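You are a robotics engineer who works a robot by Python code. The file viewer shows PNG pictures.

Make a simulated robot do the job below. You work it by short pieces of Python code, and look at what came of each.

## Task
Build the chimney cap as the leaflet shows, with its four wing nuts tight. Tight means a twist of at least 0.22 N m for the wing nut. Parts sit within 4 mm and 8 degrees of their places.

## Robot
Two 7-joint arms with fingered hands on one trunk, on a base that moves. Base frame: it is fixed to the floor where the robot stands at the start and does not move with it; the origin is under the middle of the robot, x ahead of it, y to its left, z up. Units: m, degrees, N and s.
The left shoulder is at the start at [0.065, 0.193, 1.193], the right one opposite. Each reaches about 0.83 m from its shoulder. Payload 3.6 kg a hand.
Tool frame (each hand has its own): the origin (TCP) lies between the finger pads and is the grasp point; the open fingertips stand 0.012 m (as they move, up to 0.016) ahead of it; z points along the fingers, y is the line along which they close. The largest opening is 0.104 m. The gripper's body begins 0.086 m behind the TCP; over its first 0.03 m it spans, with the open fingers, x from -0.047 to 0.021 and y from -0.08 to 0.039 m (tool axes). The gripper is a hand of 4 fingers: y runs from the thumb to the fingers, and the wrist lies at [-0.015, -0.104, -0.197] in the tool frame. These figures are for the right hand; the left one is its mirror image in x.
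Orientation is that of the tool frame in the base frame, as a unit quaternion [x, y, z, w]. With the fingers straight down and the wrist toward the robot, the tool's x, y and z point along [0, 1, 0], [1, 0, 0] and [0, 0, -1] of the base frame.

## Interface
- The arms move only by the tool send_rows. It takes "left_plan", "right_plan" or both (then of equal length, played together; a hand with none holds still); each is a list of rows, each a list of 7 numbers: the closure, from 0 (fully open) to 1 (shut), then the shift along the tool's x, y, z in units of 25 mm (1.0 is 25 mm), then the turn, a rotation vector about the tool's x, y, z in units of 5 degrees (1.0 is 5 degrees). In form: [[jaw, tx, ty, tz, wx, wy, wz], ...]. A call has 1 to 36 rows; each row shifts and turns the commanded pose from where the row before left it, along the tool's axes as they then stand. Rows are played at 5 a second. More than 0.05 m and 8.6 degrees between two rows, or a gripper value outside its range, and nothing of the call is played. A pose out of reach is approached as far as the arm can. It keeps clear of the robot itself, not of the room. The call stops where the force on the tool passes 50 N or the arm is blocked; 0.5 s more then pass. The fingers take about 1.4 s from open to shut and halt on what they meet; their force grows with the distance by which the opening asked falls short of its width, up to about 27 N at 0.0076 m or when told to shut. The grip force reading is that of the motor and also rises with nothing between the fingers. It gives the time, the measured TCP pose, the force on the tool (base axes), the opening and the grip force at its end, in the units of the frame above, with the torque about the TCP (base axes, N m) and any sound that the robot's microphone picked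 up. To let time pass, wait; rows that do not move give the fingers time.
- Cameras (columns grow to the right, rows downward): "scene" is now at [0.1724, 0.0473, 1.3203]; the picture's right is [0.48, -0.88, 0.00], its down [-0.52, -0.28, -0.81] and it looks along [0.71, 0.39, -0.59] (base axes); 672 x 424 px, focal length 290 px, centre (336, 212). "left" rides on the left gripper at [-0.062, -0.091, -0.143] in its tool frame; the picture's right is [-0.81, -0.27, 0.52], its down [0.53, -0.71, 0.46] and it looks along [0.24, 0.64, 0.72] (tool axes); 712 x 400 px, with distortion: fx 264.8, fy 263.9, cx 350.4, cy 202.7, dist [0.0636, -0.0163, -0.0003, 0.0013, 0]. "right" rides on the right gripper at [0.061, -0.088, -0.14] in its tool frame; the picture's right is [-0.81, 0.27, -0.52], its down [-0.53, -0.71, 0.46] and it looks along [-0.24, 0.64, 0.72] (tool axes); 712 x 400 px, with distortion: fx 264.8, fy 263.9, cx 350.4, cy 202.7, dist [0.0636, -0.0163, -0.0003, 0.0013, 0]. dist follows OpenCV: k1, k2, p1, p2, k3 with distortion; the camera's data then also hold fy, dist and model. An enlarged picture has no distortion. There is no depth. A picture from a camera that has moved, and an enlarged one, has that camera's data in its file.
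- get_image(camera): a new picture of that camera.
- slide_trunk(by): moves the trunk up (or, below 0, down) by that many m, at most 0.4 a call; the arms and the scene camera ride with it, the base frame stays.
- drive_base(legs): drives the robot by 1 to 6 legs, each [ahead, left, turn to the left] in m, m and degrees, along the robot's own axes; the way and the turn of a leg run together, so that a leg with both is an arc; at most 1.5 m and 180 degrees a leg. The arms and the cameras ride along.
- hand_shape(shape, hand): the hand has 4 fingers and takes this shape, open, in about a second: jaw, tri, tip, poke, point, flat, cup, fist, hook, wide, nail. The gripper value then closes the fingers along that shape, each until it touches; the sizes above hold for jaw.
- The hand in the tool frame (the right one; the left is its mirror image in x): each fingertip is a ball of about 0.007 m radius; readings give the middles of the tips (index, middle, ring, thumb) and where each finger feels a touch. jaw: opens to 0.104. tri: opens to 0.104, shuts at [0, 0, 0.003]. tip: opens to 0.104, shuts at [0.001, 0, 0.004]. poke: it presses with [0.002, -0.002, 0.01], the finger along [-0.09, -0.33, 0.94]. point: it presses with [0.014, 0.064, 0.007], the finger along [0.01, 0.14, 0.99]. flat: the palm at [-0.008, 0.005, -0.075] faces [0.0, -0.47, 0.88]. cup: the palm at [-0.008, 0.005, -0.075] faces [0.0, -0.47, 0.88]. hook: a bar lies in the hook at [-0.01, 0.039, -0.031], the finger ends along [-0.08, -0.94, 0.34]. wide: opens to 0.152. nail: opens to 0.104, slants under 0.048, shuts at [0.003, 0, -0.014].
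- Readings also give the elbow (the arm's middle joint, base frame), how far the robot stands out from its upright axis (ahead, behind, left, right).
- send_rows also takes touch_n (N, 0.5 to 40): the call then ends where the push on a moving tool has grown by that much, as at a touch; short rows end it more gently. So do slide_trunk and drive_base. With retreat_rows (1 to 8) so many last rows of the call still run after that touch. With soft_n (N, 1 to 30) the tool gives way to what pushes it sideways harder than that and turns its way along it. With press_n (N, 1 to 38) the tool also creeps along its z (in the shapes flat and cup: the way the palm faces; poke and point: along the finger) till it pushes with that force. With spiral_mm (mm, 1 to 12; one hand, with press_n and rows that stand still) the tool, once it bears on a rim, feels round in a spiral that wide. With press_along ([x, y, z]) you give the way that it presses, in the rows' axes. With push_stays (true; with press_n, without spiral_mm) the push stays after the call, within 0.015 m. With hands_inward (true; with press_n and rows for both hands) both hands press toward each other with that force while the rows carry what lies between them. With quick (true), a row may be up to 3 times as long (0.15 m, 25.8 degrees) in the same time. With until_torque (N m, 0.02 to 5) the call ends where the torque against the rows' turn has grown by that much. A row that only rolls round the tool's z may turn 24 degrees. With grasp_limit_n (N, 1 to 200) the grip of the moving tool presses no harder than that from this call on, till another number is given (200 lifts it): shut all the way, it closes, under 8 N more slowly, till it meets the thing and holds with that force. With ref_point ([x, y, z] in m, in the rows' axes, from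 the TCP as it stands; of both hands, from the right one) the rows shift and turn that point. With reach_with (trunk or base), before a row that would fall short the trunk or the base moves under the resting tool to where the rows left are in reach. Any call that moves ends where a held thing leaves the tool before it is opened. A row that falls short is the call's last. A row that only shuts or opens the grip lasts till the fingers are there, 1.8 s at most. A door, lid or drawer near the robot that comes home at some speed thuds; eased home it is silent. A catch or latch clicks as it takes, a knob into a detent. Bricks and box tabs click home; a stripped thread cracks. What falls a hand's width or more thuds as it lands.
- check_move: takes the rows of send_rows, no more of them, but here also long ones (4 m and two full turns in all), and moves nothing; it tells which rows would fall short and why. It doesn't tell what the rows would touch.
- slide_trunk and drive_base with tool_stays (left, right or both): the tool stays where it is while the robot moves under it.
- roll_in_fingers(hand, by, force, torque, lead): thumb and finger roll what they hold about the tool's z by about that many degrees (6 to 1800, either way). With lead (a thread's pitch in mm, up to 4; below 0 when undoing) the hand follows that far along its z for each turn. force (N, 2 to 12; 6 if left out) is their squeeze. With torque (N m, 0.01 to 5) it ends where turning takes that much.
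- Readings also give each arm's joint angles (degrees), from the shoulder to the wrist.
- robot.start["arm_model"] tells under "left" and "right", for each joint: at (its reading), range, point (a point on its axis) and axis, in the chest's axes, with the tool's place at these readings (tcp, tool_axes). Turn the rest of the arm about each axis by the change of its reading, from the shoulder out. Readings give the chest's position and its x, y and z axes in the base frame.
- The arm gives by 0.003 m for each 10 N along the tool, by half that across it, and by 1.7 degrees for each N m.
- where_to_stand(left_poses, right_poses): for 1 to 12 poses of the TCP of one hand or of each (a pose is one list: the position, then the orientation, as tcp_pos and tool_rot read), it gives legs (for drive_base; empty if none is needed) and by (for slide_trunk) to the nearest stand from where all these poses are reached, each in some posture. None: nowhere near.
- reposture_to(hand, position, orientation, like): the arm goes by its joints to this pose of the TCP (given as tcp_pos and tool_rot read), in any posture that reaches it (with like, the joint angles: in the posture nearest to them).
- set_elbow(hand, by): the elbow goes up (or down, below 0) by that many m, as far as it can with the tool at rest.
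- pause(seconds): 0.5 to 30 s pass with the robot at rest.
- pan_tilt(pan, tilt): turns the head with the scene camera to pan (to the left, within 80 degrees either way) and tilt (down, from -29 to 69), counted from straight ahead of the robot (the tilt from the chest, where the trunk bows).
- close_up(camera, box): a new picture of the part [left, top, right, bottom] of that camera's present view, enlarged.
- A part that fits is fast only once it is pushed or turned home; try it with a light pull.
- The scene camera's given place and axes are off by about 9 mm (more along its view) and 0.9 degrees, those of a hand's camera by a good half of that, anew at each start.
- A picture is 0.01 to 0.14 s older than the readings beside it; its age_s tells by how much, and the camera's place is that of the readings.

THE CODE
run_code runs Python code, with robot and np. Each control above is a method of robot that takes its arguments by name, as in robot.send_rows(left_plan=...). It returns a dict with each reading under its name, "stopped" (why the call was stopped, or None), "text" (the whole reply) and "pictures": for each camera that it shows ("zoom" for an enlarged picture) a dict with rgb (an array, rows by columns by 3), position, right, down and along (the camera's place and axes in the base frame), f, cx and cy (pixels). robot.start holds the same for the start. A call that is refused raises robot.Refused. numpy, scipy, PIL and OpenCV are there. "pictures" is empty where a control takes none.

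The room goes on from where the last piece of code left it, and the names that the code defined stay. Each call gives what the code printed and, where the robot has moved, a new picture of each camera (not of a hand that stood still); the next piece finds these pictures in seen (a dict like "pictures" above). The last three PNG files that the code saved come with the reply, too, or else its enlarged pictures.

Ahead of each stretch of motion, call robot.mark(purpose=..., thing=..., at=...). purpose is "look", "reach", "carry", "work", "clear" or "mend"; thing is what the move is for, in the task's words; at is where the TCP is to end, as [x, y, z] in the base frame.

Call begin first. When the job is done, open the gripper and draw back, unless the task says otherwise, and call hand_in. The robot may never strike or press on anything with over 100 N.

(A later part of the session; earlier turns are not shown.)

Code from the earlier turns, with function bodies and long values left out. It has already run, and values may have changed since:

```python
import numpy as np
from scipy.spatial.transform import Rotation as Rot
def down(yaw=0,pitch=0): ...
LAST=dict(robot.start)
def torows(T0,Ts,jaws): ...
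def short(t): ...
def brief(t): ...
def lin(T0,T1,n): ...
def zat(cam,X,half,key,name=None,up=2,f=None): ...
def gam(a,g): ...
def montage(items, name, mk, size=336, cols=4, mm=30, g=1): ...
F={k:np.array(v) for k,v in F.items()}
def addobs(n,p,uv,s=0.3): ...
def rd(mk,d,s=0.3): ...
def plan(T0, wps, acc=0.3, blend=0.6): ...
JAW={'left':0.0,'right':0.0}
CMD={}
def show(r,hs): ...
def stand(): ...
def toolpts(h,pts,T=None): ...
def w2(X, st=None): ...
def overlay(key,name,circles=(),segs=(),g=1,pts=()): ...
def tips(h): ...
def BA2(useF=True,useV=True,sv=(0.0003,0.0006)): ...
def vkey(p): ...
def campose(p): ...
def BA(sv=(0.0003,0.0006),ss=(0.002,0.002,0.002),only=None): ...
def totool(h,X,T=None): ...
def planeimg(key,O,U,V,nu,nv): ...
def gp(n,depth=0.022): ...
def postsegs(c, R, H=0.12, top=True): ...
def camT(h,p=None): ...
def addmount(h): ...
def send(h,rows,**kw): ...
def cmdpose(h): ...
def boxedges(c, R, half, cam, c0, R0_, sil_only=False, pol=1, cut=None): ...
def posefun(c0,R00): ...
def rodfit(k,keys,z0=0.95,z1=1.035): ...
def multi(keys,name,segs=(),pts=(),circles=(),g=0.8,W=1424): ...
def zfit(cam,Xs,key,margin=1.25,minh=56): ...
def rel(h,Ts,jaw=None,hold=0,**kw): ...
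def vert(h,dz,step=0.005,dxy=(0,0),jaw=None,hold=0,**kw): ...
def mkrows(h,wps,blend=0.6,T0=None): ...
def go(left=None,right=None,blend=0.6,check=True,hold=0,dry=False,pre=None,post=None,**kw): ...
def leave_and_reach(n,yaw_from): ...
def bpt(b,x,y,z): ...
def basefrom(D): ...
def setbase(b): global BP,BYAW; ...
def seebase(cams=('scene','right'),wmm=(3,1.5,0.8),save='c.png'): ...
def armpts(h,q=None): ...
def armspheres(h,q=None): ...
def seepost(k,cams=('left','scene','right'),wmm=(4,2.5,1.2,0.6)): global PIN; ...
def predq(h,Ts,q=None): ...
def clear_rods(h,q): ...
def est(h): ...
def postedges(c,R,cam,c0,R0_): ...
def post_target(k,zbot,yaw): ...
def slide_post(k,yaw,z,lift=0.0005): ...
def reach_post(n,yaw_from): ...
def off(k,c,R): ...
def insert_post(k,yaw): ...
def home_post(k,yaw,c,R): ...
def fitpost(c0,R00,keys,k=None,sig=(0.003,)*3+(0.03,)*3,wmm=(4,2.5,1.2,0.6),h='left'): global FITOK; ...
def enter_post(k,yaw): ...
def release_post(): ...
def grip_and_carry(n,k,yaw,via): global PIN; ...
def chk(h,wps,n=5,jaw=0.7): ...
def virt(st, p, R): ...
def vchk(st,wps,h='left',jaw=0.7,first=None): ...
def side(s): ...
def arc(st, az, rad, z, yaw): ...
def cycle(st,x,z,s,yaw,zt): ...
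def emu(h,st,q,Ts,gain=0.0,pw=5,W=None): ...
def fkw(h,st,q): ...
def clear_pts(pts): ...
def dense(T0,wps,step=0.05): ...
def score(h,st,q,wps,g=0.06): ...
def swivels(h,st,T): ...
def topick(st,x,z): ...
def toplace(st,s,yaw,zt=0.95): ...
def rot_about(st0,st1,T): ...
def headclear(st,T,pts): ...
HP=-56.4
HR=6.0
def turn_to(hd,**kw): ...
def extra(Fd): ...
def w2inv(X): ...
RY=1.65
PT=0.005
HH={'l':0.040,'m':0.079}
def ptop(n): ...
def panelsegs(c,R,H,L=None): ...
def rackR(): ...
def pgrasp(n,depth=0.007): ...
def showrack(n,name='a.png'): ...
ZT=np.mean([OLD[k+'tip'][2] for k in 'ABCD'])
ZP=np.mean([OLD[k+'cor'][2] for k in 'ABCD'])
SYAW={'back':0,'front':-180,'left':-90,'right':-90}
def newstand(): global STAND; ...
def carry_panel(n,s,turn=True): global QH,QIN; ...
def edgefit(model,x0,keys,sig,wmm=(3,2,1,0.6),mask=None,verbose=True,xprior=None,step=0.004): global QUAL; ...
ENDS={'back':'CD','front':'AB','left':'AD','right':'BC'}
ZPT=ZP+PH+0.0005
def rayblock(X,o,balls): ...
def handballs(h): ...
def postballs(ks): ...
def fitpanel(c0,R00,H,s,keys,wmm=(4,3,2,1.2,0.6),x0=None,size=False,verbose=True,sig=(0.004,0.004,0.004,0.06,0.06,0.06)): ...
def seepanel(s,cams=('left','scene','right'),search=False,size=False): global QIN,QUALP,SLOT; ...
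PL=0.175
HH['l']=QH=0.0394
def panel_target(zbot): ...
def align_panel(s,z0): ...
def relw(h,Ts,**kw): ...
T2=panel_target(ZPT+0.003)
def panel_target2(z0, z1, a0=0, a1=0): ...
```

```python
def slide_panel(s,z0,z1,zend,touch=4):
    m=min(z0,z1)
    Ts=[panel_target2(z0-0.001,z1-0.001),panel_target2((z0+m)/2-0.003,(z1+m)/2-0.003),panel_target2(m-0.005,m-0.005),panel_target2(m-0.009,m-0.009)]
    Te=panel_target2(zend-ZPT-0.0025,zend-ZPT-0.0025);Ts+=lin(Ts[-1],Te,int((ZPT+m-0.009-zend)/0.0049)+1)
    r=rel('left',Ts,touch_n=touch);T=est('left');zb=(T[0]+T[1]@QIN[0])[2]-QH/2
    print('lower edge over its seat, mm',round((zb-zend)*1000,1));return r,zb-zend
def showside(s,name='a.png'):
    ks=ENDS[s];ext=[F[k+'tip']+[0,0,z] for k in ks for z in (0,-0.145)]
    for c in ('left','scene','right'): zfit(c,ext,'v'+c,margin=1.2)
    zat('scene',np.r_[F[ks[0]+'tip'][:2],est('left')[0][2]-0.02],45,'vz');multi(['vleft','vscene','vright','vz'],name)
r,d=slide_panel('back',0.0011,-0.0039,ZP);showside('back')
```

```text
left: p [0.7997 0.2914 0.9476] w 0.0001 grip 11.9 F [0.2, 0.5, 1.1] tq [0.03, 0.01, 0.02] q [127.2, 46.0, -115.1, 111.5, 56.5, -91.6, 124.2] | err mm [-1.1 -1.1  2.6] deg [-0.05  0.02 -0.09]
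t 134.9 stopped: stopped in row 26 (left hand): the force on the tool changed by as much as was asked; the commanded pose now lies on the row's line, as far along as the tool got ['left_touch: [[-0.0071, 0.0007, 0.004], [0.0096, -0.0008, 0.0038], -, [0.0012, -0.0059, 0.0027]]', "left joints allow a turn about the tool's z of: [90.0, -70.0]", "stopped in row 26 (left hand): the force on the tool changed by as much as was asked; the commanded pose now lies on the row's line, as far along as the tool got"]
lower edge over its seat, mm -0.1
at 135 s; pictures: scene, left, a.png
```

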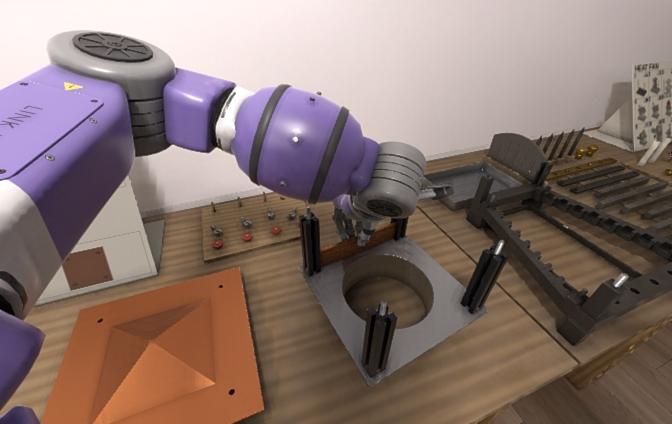

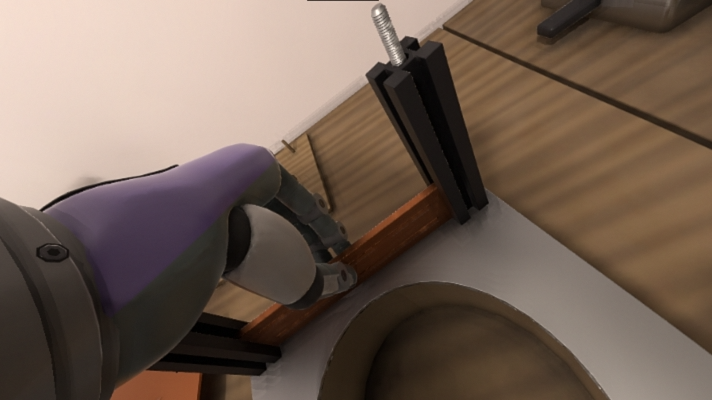

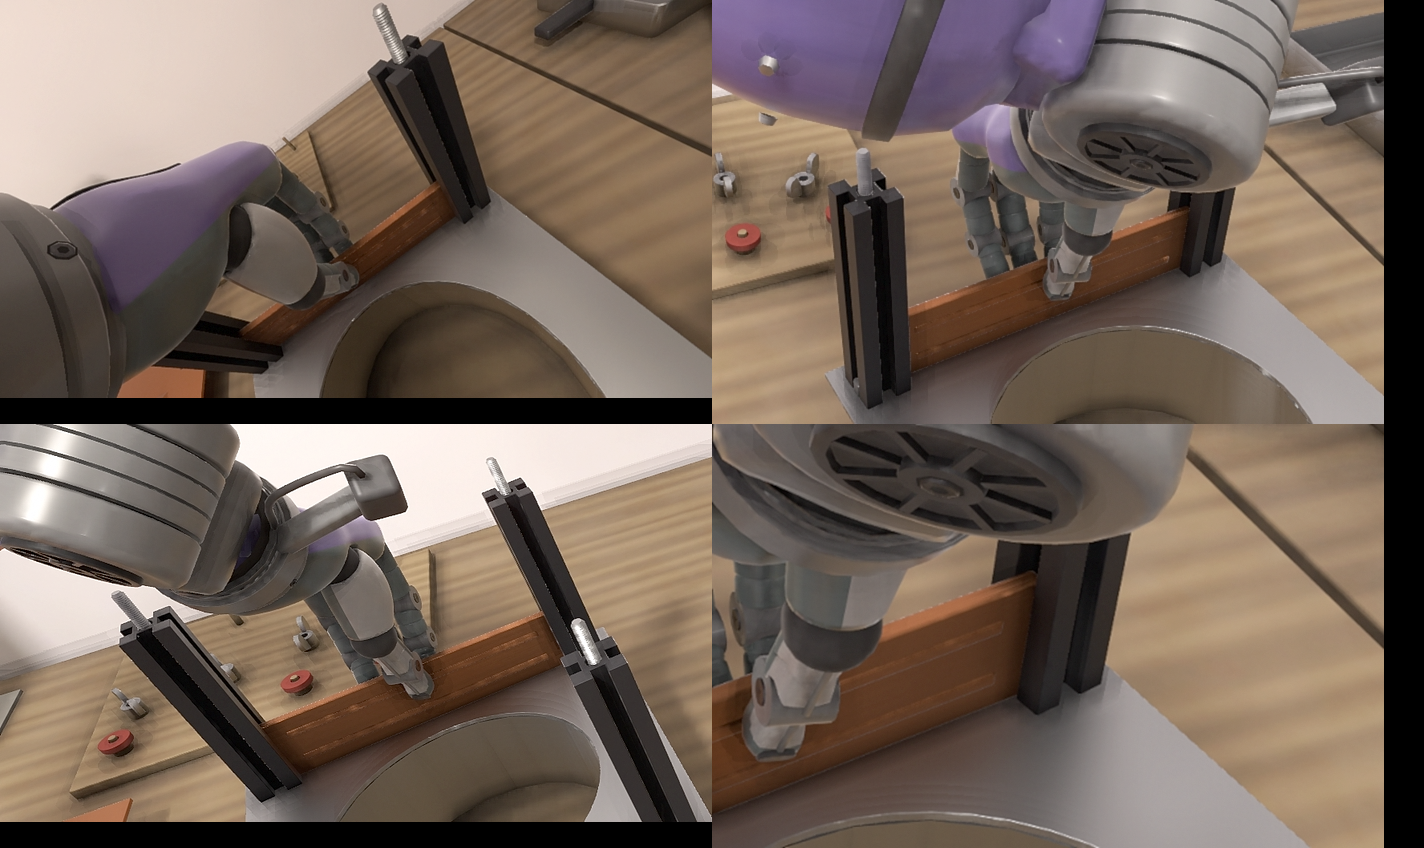

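```python
def release_panel(z=1.10):
    T=est('left');up=np.r_[T[0][:2],z]
    robot.mark(purpose='clear',thing='panel',at=up.tolist())
    return go(left=[(T[0]+[0,0,0.03],T[1],0.45),(up,T[1],0.8)],blend=0.45,pre=[0.8])
def rackfit(n,cams=('left','scene','right')):
    # where the rack now reads, from the panels still in it
    global RACKD
    left=[k for k in INRACK];keys=[];H=HH[n[0]]
    for cam in cams: zfit(cam,[F[n+'R'],F[n+'L'],F[n+'R']-[0,0,H],F[left[min(1,len(left)-1)]+'R']]+list(tips('left')),'v'+cam,margin=1.2);keys.append('v'+cam)
    balls=handballs('left');R=rackR();d0=RACKD.copy()
    def model(x,cam,xs):
        E=[]
        for k in left[:2]:
            h=0.022;c=ptop(k)+d0-[0,0,h/2]
            E+=[e for e in boxedges(c+np.r_[x[:2],0],R,np.array([PL,PT,h])/2,cam,c,R,sil_only=True,pol=0) if max(e[0][2],e[1][2])>c[2]]
        return E
    x=edgefit(model,np.zeros(2),keys,np.array([0.004,0.004]),(4,3,1.5),lambda X,p,o:rayblock(X,o,balls));RACKD=d0+np.r_[x,0];print('rack reads off by mm',(RACKD*1000).round(1))
    multi(keys,'a.png',panelsegs(ptop(n)+RACKD-[0,0,H/2],R,H),circles=[(q,0.007) for q in tips('left')])
def pgrasp(n,depth=0.006): return ptop(n)+RACKD-[0,0,depth]-down(RY)@[0.001,-0.002,0]
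def yawof(R): return np.degrees(np.arctan2(R[1,1],R[0,1]))
def reach_panel(n,turn=True,hover=0.03):
    g=pgrasp(n)
    robot.mark(purpose='reach',thing='lower panel' if n[0]=='l' else 'mesh panel',at=g.tolist())
    if turn:
        r=turn_to(HR);newstand()
        if r['stopped']: return
    st=stand();y0=yawof(est('left')[1]);y0=y0-360 if y0>120 else y0
    w=[(*arc(st,45,0.42,1.08,y0*0.4),0.85,0.8),(g+[0,0,0.09],down(RY),0.75),(g+[0,0,hover],down(RY),0.4)]
    r=go(left=w)
    if r: rackfit(n)
    return r
RACKD=np.array([0.001,0.001,0]);INRACK=['l2','l3','l4','m1','m2','m3','m4']
r=release_panel()
if r and not r['stopped']:
    seebase(wmm=(4,3,1.5,0.8));r=reach_panel('l2')
```

```text
left: p [0.7996 0.2909 1.1012] w 0.0193 grip 0.0 F [0.4, -0.2, 0.2] tq [0.0, -0.01, -0.02] q [142.4, 46.8, -106.0, 109.4, 71.1, -102.6, 111.4] | err mm [-0.7 -1.4  1.2] deg [ 0.08  0.03 -0.04]
t 137.9 stopped: None ["left joints allow a turn about the tool's z of: [240.0, -90.0]"]
fit: [('bscene', 116, 0.17), ('bright', 188, 0.32)] qual 125
base [0.7031 0.2804 8.1447] moved mm [0.6 0.8] deg 0.12
stand (0.2982, 0.5863, 6.4) stopped None t 140.8
left: p [0.5996 1.1729 0.9217] w 0.0193 grip 0.1 F [0.0, -0.9, 0.2] tq [-0.02, 0.02, 0.02] q [143.5, 113.1, -120.1, 98.7, 91.0, -52.2, -20.3] | err mm [ 1.9 -0.8 -0. ] deg [ 0.    0.   -0.03]
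t 144.5 stopped: None ["left joints allow a turn about the tool's z of: [150.0, -180.0]"]
fit: [('vleft', 54, 1.08), ('vscene', 67, 1.37), ('vright', 106, 0.5)] qual 37
rack reads off by mm [-0.1  0.4  0. ]
at 145 s; pictures: scene, right, left, c.png, a.png
```

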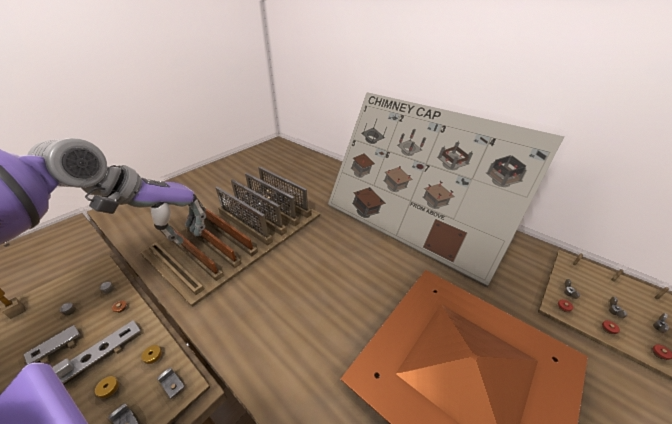

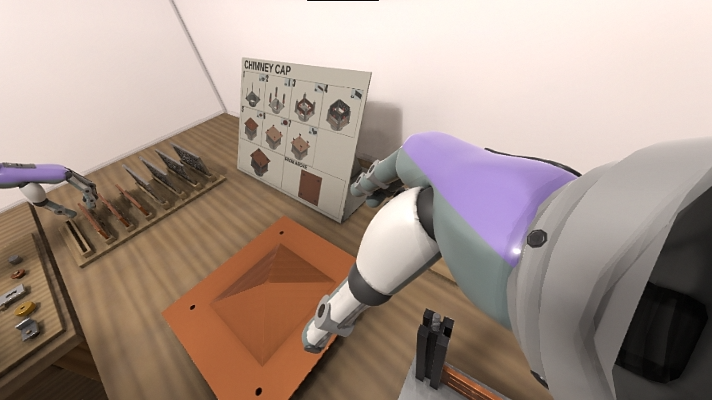

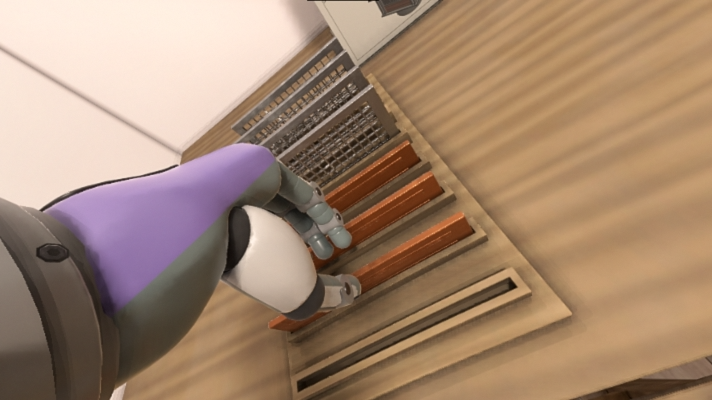

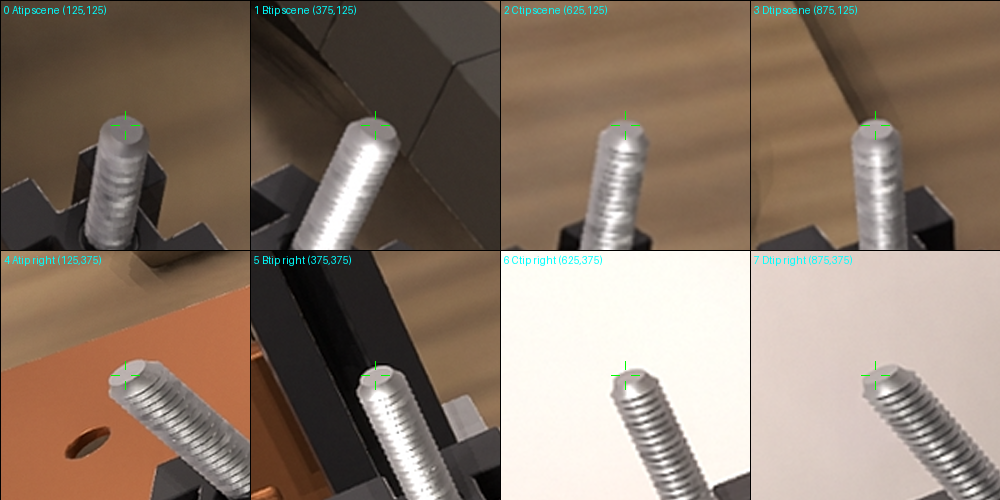

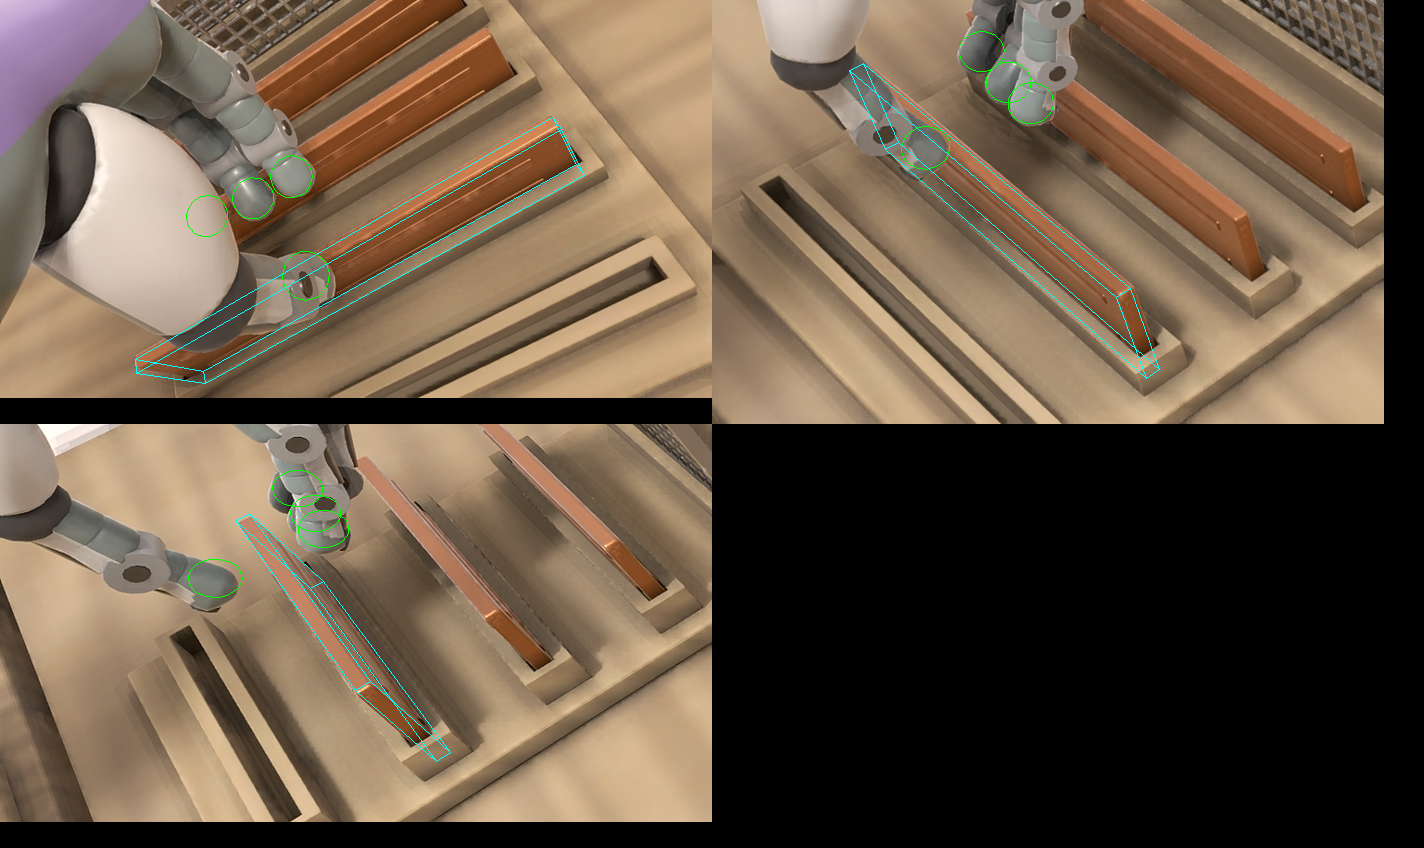

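```python
def grip_panel(n,depth=0.006,R=None,force=12):
    g=pgrasp(n,depth);T=est('left');R=down(RY) if R is None else R
    Ts=[(g+[0,0,0.018],R),(g+[0,0,0.008],R),(g+[0,0,0.002],R),(g,R)];CMD['left']=Ts[-1]
    r=send('left',torows(T,Ts,JAW['left'])+[[1.0,0,0,0,0,0,0]],grasp_limit_n=force)
    return r['left_finger_force']>0.6*force and 'left_touch' in r['text'] and not r['stopped']
QROT=Rot.from_rotvec(np.radians([1.2,0.3,-7.2])).as_matrix()
def carry_panel(n,s,turn=True):
    global QIN,QH
    T=est('left');QH=HH[n[0]];QIN=(np.array([0.001,-0.0025,T[0][2]-(ptop(n)[2]-QH/2)]),QROT@np.diag([1,-1,-1.]))
    st=stand();sp=(st[0],st[1],HP);zh=ZT+0.02+QH/2+QIN[0][2]
    Rt=down(BYAW+SYAW[s])@QROT.T;Hh=(side(s)+[0,0,zh]-Rt@(QIN[0]*[1,1,0]),Rt)
    H1=rot_about(sp,st,Hh) if turn else Hh
    yw=BYAW+SYAW[s]-7+(st[2]-HP if turn else 0)
    robot.mark(purpose='carry',thing='lower panel' if n[0]=='l' else 'mesh panel',at=(side(s)+[0,0,ZP+(0.034 if n[0]=='l' else 0.113)]).tolist())
    w=[(T[0]+[0,0,0.03],T[1],0.3),(T[0]+[0,-0.005,0.10],T[1],0.7),(*arc(st,45,0.42,zh-0.03,yw*0.4),0.8),(H1[0],H1[1],0.7)]
    r=go(left=w)
    if r is None or r['stopped']: return None
    INRACK.remove(n)
    if turn: r=turn_to(HP);newstand()
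    return r
if grip_panel('l2'):
    r=carry_panel('l2','right')
    if r: seebase(wmm=(5,3,1.5,0.8),save=None);err=seepanel('right')
```

```text
left: p [0.5965 1.1739 0.8916] w 0.0003 grip 12.0 F [-0.1, 0.0, -0.4] tq [0.05, 0.05, -0.14] q [142.9, 112.8, -124.3, 97.6, 91.8, -47.0, -22.1] | err mm [-0.1  0.9 -0.1] deg [ 0.08 -0.08 -0.27]
t 147.1 stopped: None ['left_touch: [[-0.0056, 0.0017, 0.0039], [0.0108, 0.0009, 0.0045], [0.0281, 0.001, 0.0], [-0.0001, -0.0045, 0.003]]', "left joints allow a turn about the tool's z of: [140.0, -190.0]"]
left: p [0.849  0.7769 1.1085] w 0.0004 grip 12.4 F [-0.1, -0.3, -1.3] tq [0.0, 0.0, 0.01] q [141.5, 47.4, -105.6, 99.1, 94.3, -54.4, 22.0] | err mm [2.  3.4 0.9] deg [-0.29 -0.18  0.52]
t 152.5 stopped: None ['left_touch: [[-0.0072, 0.0034, 0.0041], [0.0098, 0.0007, 0.0036], [0.0269, -0.0025, -0.0003], [-0.0001, -0.0038, 0.0031]]', "left joints allow a turn about the tool's z of: [100.0, -160.0]"]
stand (0.2979, 0.5894, -56.1) stopped None t 155.7
fit: [('bscene', 114, 0.33), ('bright', 183, 0.31)] qual 98
base [0.7029 0.2813 8.2566] moved mm [-0.2  0.8] deg 0.11
fit: [('vleft', 102, 0.12), ('vscene', 175, 0.12), ('vright', 171, 0.14)] qual 337
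posts dx,dy,yaw [ 0.3  0.5  0.3 -0.5 -0.4  4.5] view shifts [-0.9  1.1  0.2  0.1 -0.2 -0.7]
ends (across, along, over post tops) mm [[-8.7, 7.2, 39.9], [3.9, 6.7, 44.4]] lean 0.2
in hand [ 0.0011 -0.0008  0.013 ] [  1.91   2.01 -10.01]
at 156 s; pictures: scene, right, left, a.png
```

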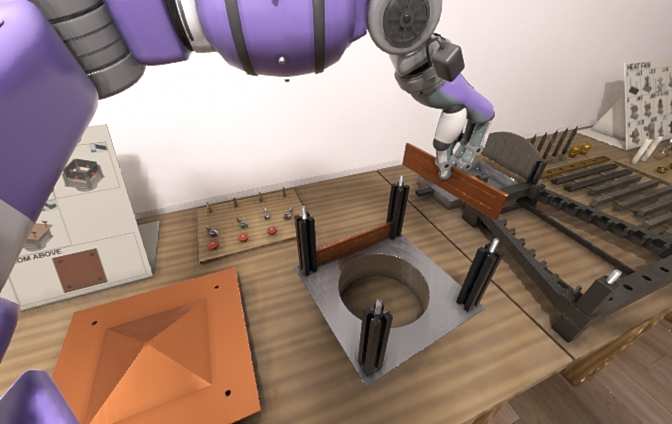

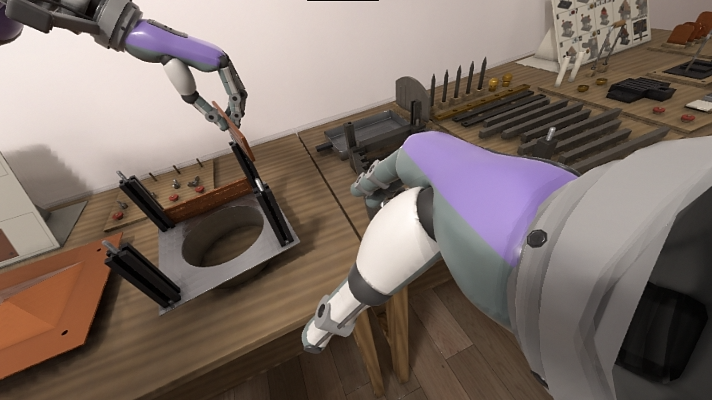

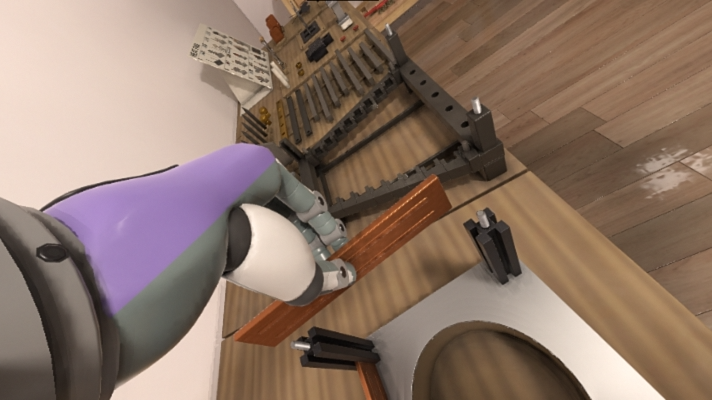

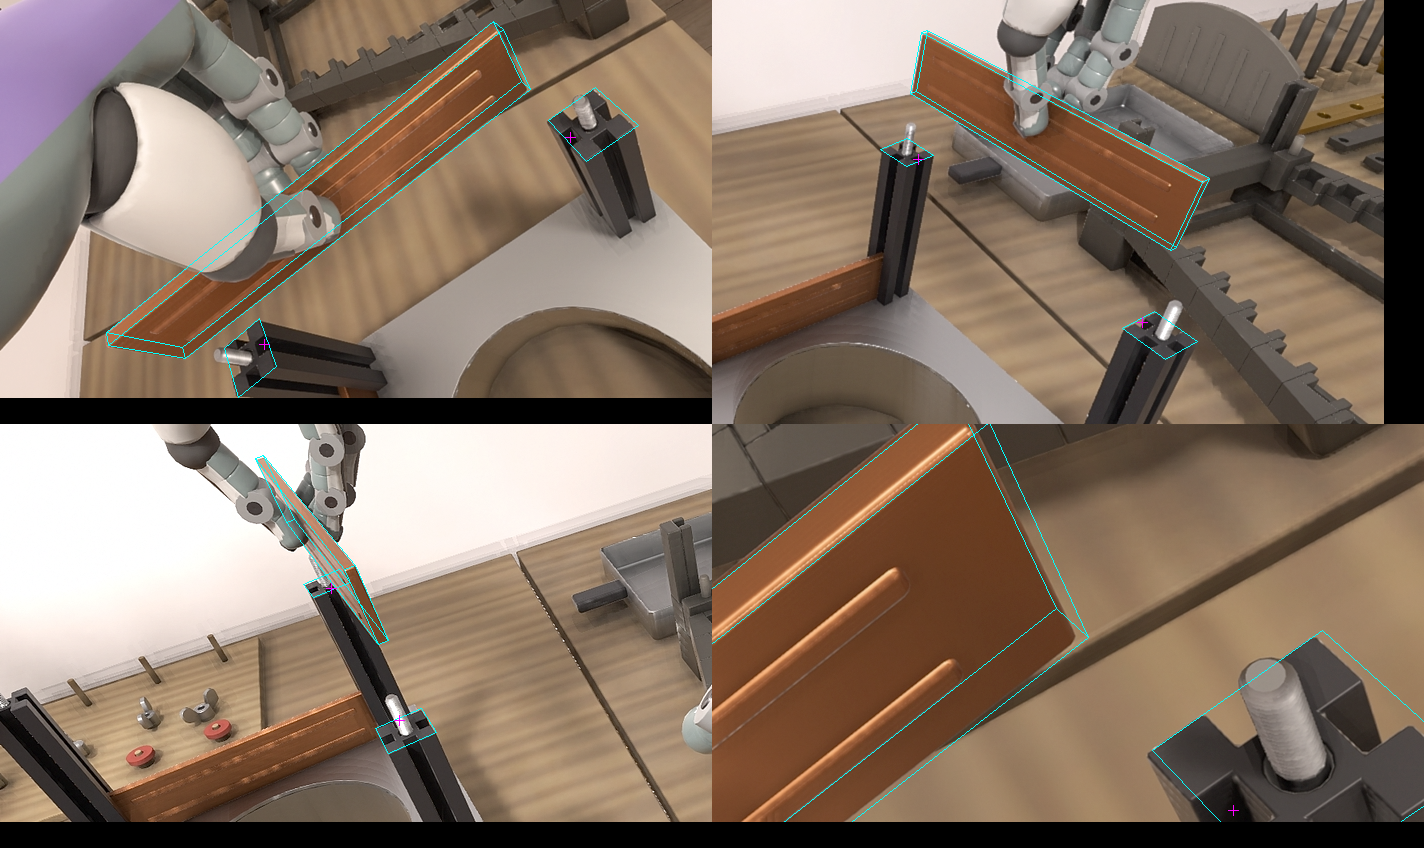

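```python
def insert_panel(s,err,zend,aligned=False):
    if not aligned:
        z0=ZPT+err[:,2].min()/1000
        T1=panel_target(max(z0-0.008,ZT+0.006));T2=panel_target(ZPT+0.004)
        m,cl,_=score('left',stand(),np.radians(LAST['left_joint angles']),[T1,T2,panel_target(zend)]);print('emu margin',round(m),'clear',round(cl,3))
        if cl<0.012: return err,None
        r=go(left=[(T1[0],T1[1],0.4),(T2[0],T2[1],0.2)],hold=1,blend=0.45)
        if r is None: return err,None
        err=seepanel(s)
    for it in range(4):
        if QUALP<QMIN or np.abs(err[:,1]).max()>4: return err,None
        a=np.abs(err[:,0]);z=err[:,2]/1000;inn=z<-0.002
        if np.all(inn|(a<1.25)) and (inn.any() or a.max()<0.8) and np.abs(err[:,1]).max()<2:
            r,d=slide_panel(s,z[0],z[1],zend);return err,d
        if inn.any():
            zz=np.where(inn,np.minimum(z,-0.004),0.002);rel('left',[panel_target2(*zz)],hold=1)
        elif a.min()>2.2 or np.abs(err[:,1]).max()>2.5 or z.min()<0.0005:
            rel('left',[panel_target2(0.003,0.003)],hold=1)
        else:
            j=int(np.argmin(a));f=lambda lo,hi:(lo,hi) if j==0 else (hi,lo)
            rel('left',[panel_target2(*f(0.002,0.003)),panel_target2(*f(-0.001,0.003)),panel_target2(*f(-0.0045,0.0025))],touch_n=3)
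        err=seepanel(s)
    return err,None
QMIN=220
err,d=insert_panel('right',err,ZP)
if d is not None: showside('right','b.png')
```

```text
emu margin 31 clear 0.043
left: p [0.7151 0.1853 1.069 ] w 0.0003 grip 12.4 F [0.1, -0.2, -0.8] tq [0.01, -0.01, -0.01] q [136.1, 49.2, -105.4, 100.9, 93.4, -49.5, 18.0] | err mm [-0.7 -1.2 -1.2] deg [-0.14 -0.04  0.03]
t 157.2 stopped: None ['left_touch: [[-0.0074, 0.0034, 0.0042], [0.0117, 0.0015, 0.0043], [0.0276, -0.0015, -0.0004], [0.0016, -0.0026, 0.0028]]', "left joints allow a turn about the tool's z of: [110.0, -170.0]"]
fit: [('vleft', 92, 0.12), ('vscene', 171, 0.07), ('vright', 139, 0.21)] qual 311
posts dx,dy,yaw [ 0.3  0.6 -0.  -0.5 -0.5  4. ] view shifts [ 0.9 -0.2  0.7 -0.   0.1 -0.5]
ends (across, along, over post tops) mm [[-0.8, 0.1, 4.0], [-0.5, 0.1, 3.5]] lean -0.4
in hand [ 0.0028 -0.0013  0.0123] [  1.65   1.92 -10.12]
left: p [0.7154 0.1881 0.9462] w 0.0004 grip 11.4 F [0.4, -0.9, -0.1] tq [0.01, 0.0, -0.01] q [122.7, 48.3, -111.0, 100.8, 78.0, -36.7, 24.5] | err mm [1.4 2.1 3.3] deg [-0.06 -0.08  0.14]
t 163.6 stopped: stopped in row 28 (left hand): the force on the tool changed by as much as was asked; the commanded pose now lies on the row's line, as far along as the tool got ['left_touch: [[-0.0065, 0.003, 0.004], [0.0108, 0.0002, 0.0042], [0.0277, -0.0024, -0.0005], [0.001, -0.0028, 0.0025]]', "left joints allow a turn about the tool's z of: [120.0, -180.0]", "stopped in row 28 (left hand): the force on the tool changed by as much as was asked; the commanded pose now lies on the row's line, as far along as the tool got"]
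lower edge over its seat, mm 1.3
at 164 s; pictures: scene, left, a.png, b.png
```

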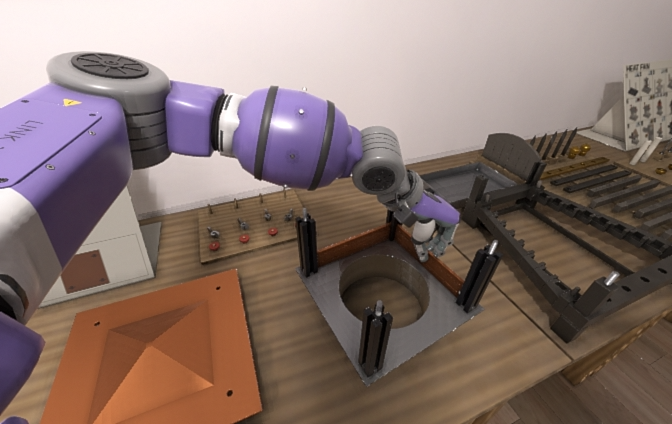

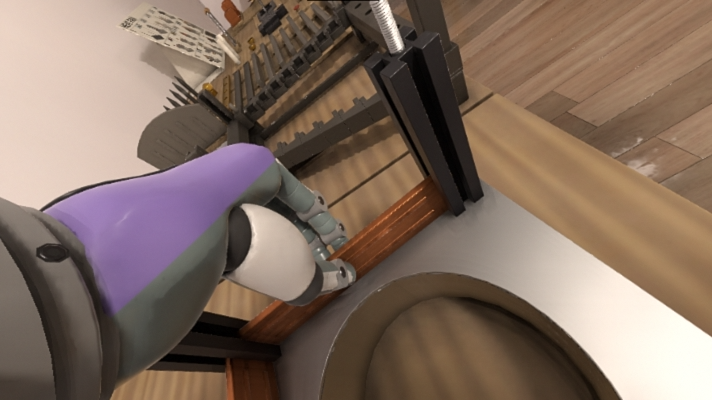

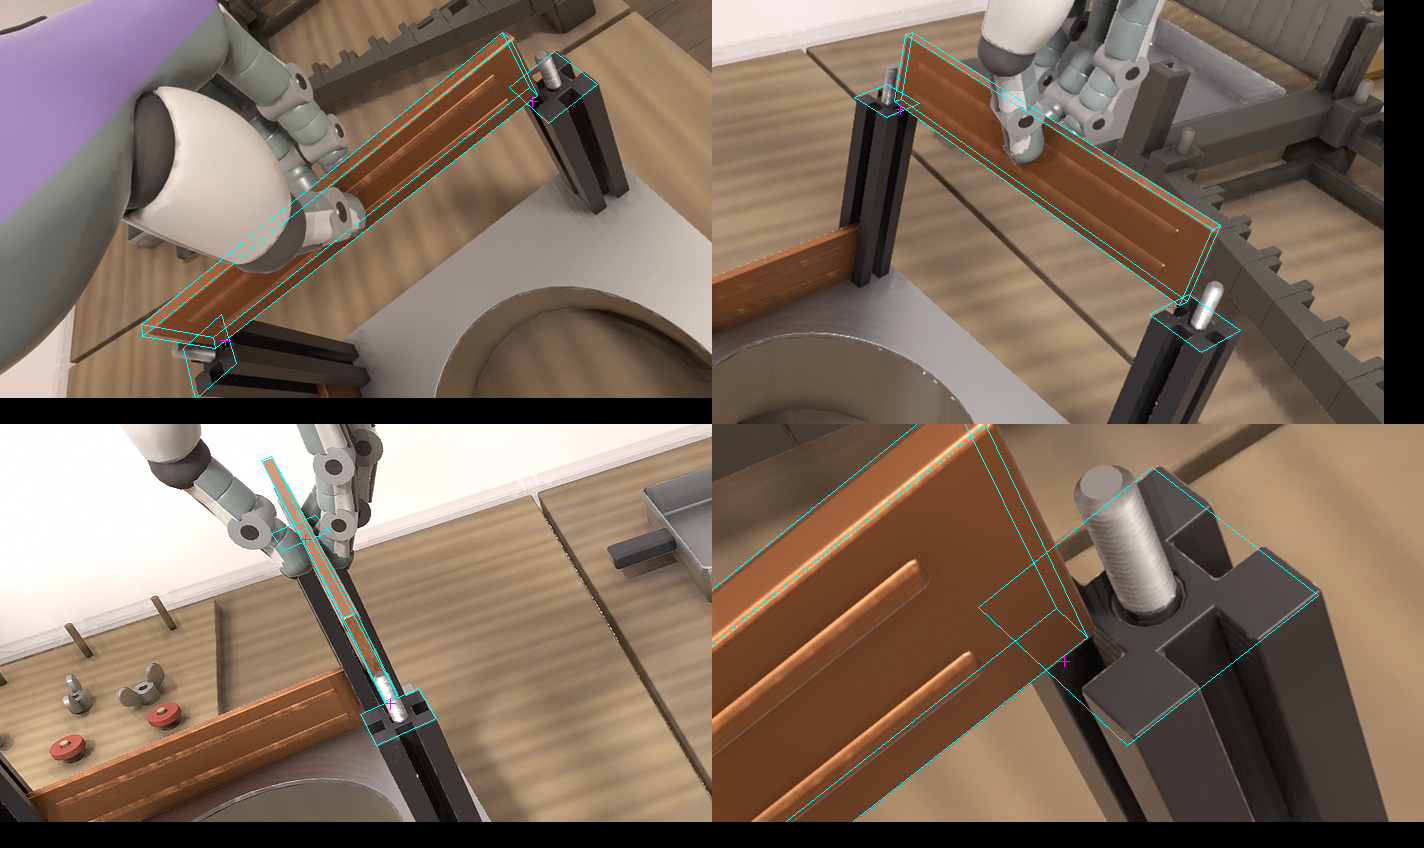

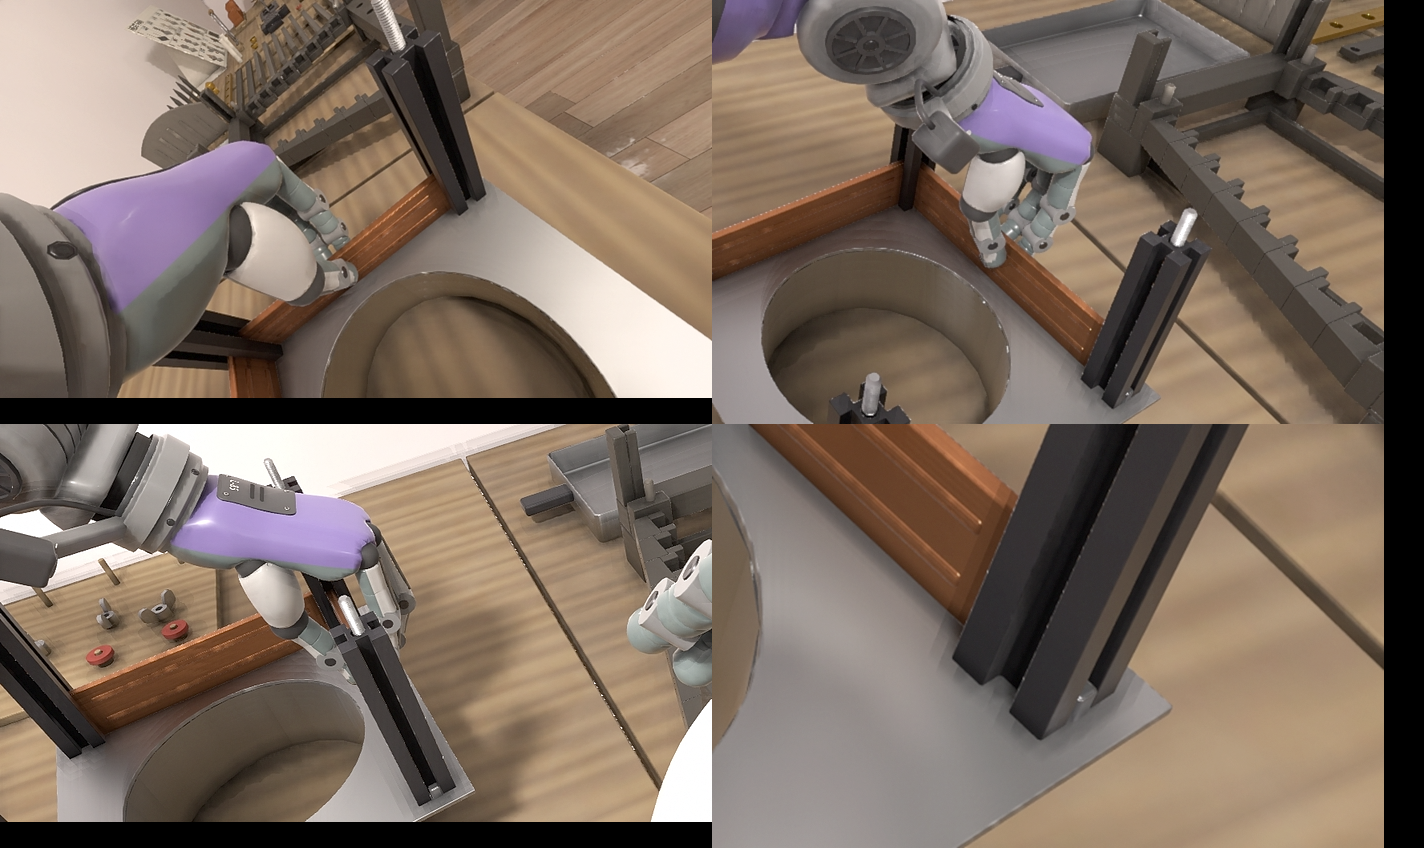

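```python
QROT=Rot.from_rotvec(np.radians([1.6,1.2,-8.7])).as_matrix()
r=release_panel()
if r and not r['stopped']:
    r=reach_panel('l3')
def trial(n,s,hp,yaw=None):
    st=stand();sp=(st[0],st[1],hp);H=HH[n[0]];yaw=SYAW[s] if yaw is None else yaw;g=pgrasp(n);zh=ZT+0.02+H-0.006;zend=ZP+(0.034 if n[0]=='l' else 0.113)
    Rt=down(BYAW+yaw)@QROT.T;t=side(s);yw=BYAW+yaw-7+(st[2]-hp)
    Ts=[(g,down(RY)),(g+[0,0,0.1],down(RY)),arc(st,45,0.42,zh-0.03,yw*0.4),rot_about(sp,st,(t+[0,0,zh],Rt)),rot_about(sp,st,(t+[0,0,zend],Rt))]
    m,cl,q=score('left',st,np.radians(LAST['left_joint angles']),Ts[:-1]);m2,cl,q=score('left',sp,q,[(t+[0,0,zend],Rt)])
    print(n,s,hp,yaw,'emu',round(m),round(m2),round(cl,3),np.degrees(q).round(),brief(robot.check_move(left_plan=torows(est('left'),Ts,1.0))['text'])[:170])
for hp in (-56.4,-50): trial('l3','left',hp)
trial('l3','front',-56.4);trial('l3','front',-56.4,0)
```

```text
left: p [0.7155 0.1853 1.0976] w 0.0199 grip 0.0 F [0.2, -0.2, 0.2] tq [0.01, -0.05, 0.0] q [138.1, 48.4, -103.6, 99.0, 96.6, -53.2, 16.3] | err mm [-1.3 -2.6 -2.4] deg [-0.12  0.16 -0.02]
t 167.4 stopped: None ["left joints allow a turn about the tool's z of: [100.0, -170.0]"]
stand (0.2974, 0.5851, 6.1) stopped None t 170.6
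left: p [0.6394 1.1742 0.9209] w 0.0199 grip 0.1 F [-0.2, -1.2, -0.4] tq [0.0, -0.01, 0.01] q [133.4, 103.5, -117.0, 94.0, 95.9, -44.7, -17.8] | err mm [-0.3  0.3 -0.7] deg [ 0.08 -0.08 -0.03]
t 174.7 stopped: None ["left joints allow a turn about the tool's z of: [130.0, -190.0]"]
fit: [('vleft', 55, 0.98), ('vscene', 72, 0.6), ('vright', 105, 0.41)] qual 52
rack reads off by mm [0.4 1.4 0. ]
l3 left -56.4 -90 emu 9 5 0.096 [ 120.   85. -106.  138.   65.  -46.   28.] every row is in reach
l3 left -50 -90 emu 13 9 0.096 [ 118.   74. -104.  134.   65.  -45.   29.] every row is in reach
l3 front -56.4 -180 emu 26 31 0.039 [113.  41. -95.  94. 126. -74. -79.] every row is in reach
l3 front -56.4 0 emu -2 4 0.057 [ 127.   20. -111.  119.   73. -104.  154.] every row is in reach
at 175 s; pictures: scene, right, left, a.png
```

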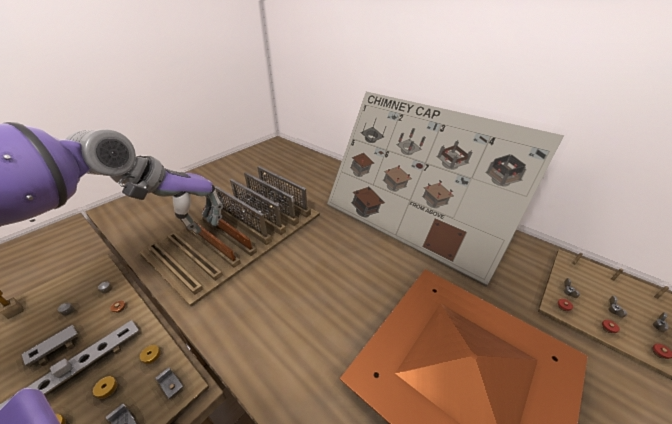

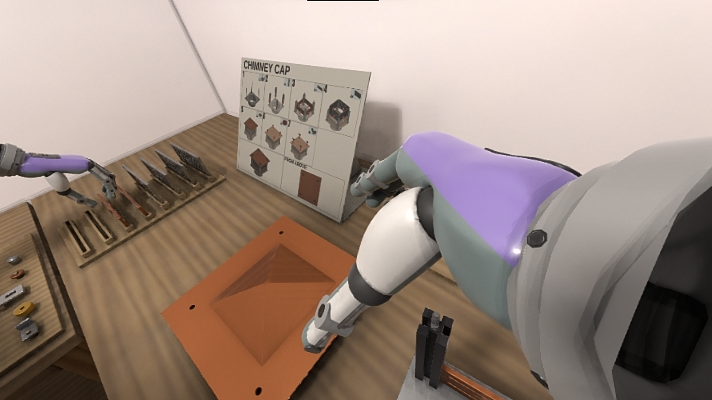

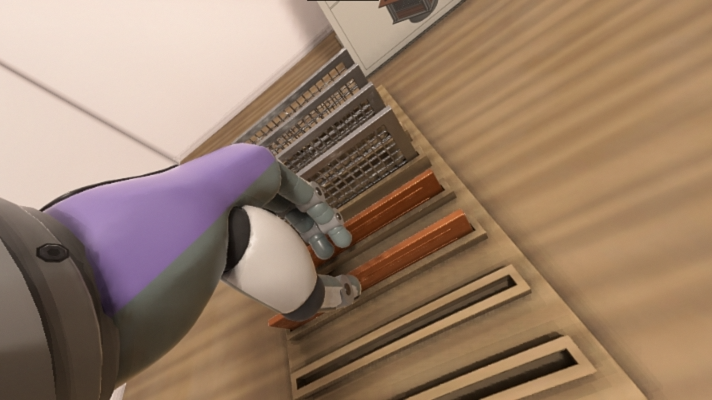

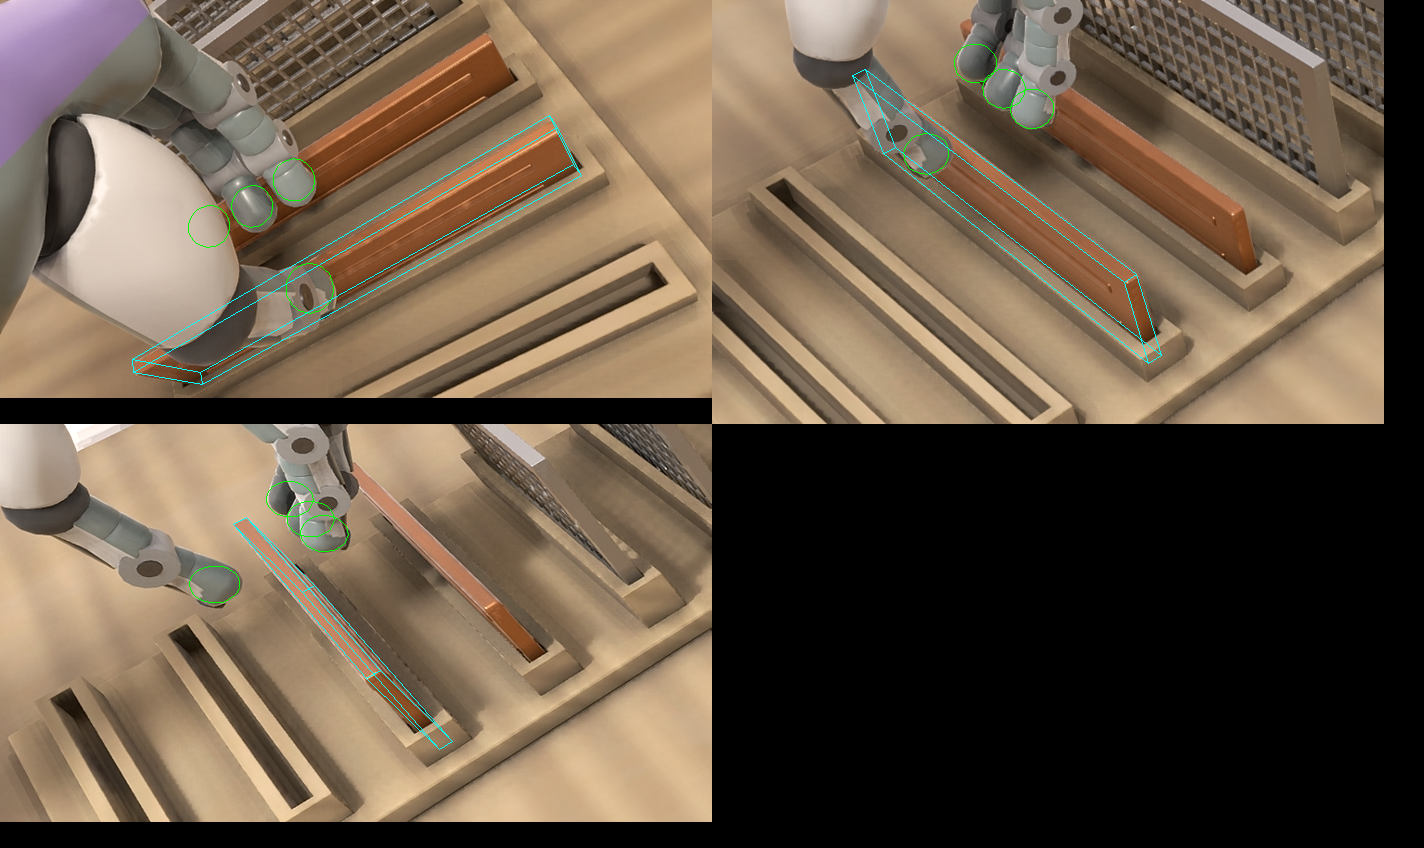

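```python
import inspect
print(est('left'), stand())
```

```text
(array([0.6386, 1.1752, 0.9208]), array([[-0.0286,  0.9996, -0.0002],
       [ 0.9996,  0.0286,  0.0019],
       [ 0.0019, -0.0002, -1.    ]])) (0.2974, 0.5851, 6.2)
at 175 s; pictures: none, as the robot has not moved
```

```python
ok=grip_panel('l3');print(ok)
if ok:
    r=carry_panel('l3','left')
    if r is not None and not r['stopped']:
        seebase(wmm=(5,3,1.5,0.8),save=None); err=seepanel('left')
```

```text
left: p [0.64   1.1758 0.8914] w 0.0025 grip 12.3 F [0.3, -0.3, -0.3] tq [0.01, 0.01, -0.08] q [134.2, 102.1, -123.1, 92.1, 97.7, -39.3, -19.8] | err mm [-0.3  0.9 -0.2] deg [ 0.08  0.08 -0.03]
t 178.1 stopped: None ['left_touch: [[-0.0059, 0.001, 0.0041], [0.0108, 0.0007, 0.0025], [0.0278, 0.0009, 0.0002], [0.0003, -0.0056, 0.003]]', "left joints allow a turn about the tool's z of: [100.0, -200.0]"]
True
left: p [0.6667 0.8339 1.1096] w 0.0017 grip 11.8 F [-0.2, 0.0, -1.1] tq [0.01, -0.03, 0.05] q [145.1, 81.9, -97.0, 134.9, 95.6, -66.0, 22.7] | err mm [ 1.  -0.5  1.7] deg [ 0.03 -0.18 -0.05]
t 182.7 stopped: None ['left_touch: [[-0.0062, 0.0018, 0.0041], [0.0118, 0.0011, 0.0038], [0.0273, 0.0002, -0.0006], [-0.0001, -0.0046, 0.0035]]', "left joints allow a turn about the tool's z of: [200.0, -150.0]"]
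stand (0.3003, 0.5909, -56.9) stopped None t 185.9
fit: [('bscene', 103, 0.46), ('bright', 183, 0.53)] qual 80
base [0.7028 0.2816 8.2358] moved mm [-0.1  0.3] deg -0.02
fit: [('vleft', 108, 0.11), ('vscene', 153, 0.12), ('vright', 169, 0.08)] qual 321
posts dx,dy,yaw [-0.6  0.4 -0.9  0.8 -0.3  2.2] view shifts [ 0.1  1.9  0.3 -0.   0.1  0.3]
ends (across, along, over post tops) mm [[3.6, -2.2, 43.2], [-8.8, -2.7, 47.6]] lean 1.3
in hand [ 0.0006 -0.0031  0.0118] [ 3.27  2.51 -4.56]
at 186 s; pictures: scene, right, left, a.png
```

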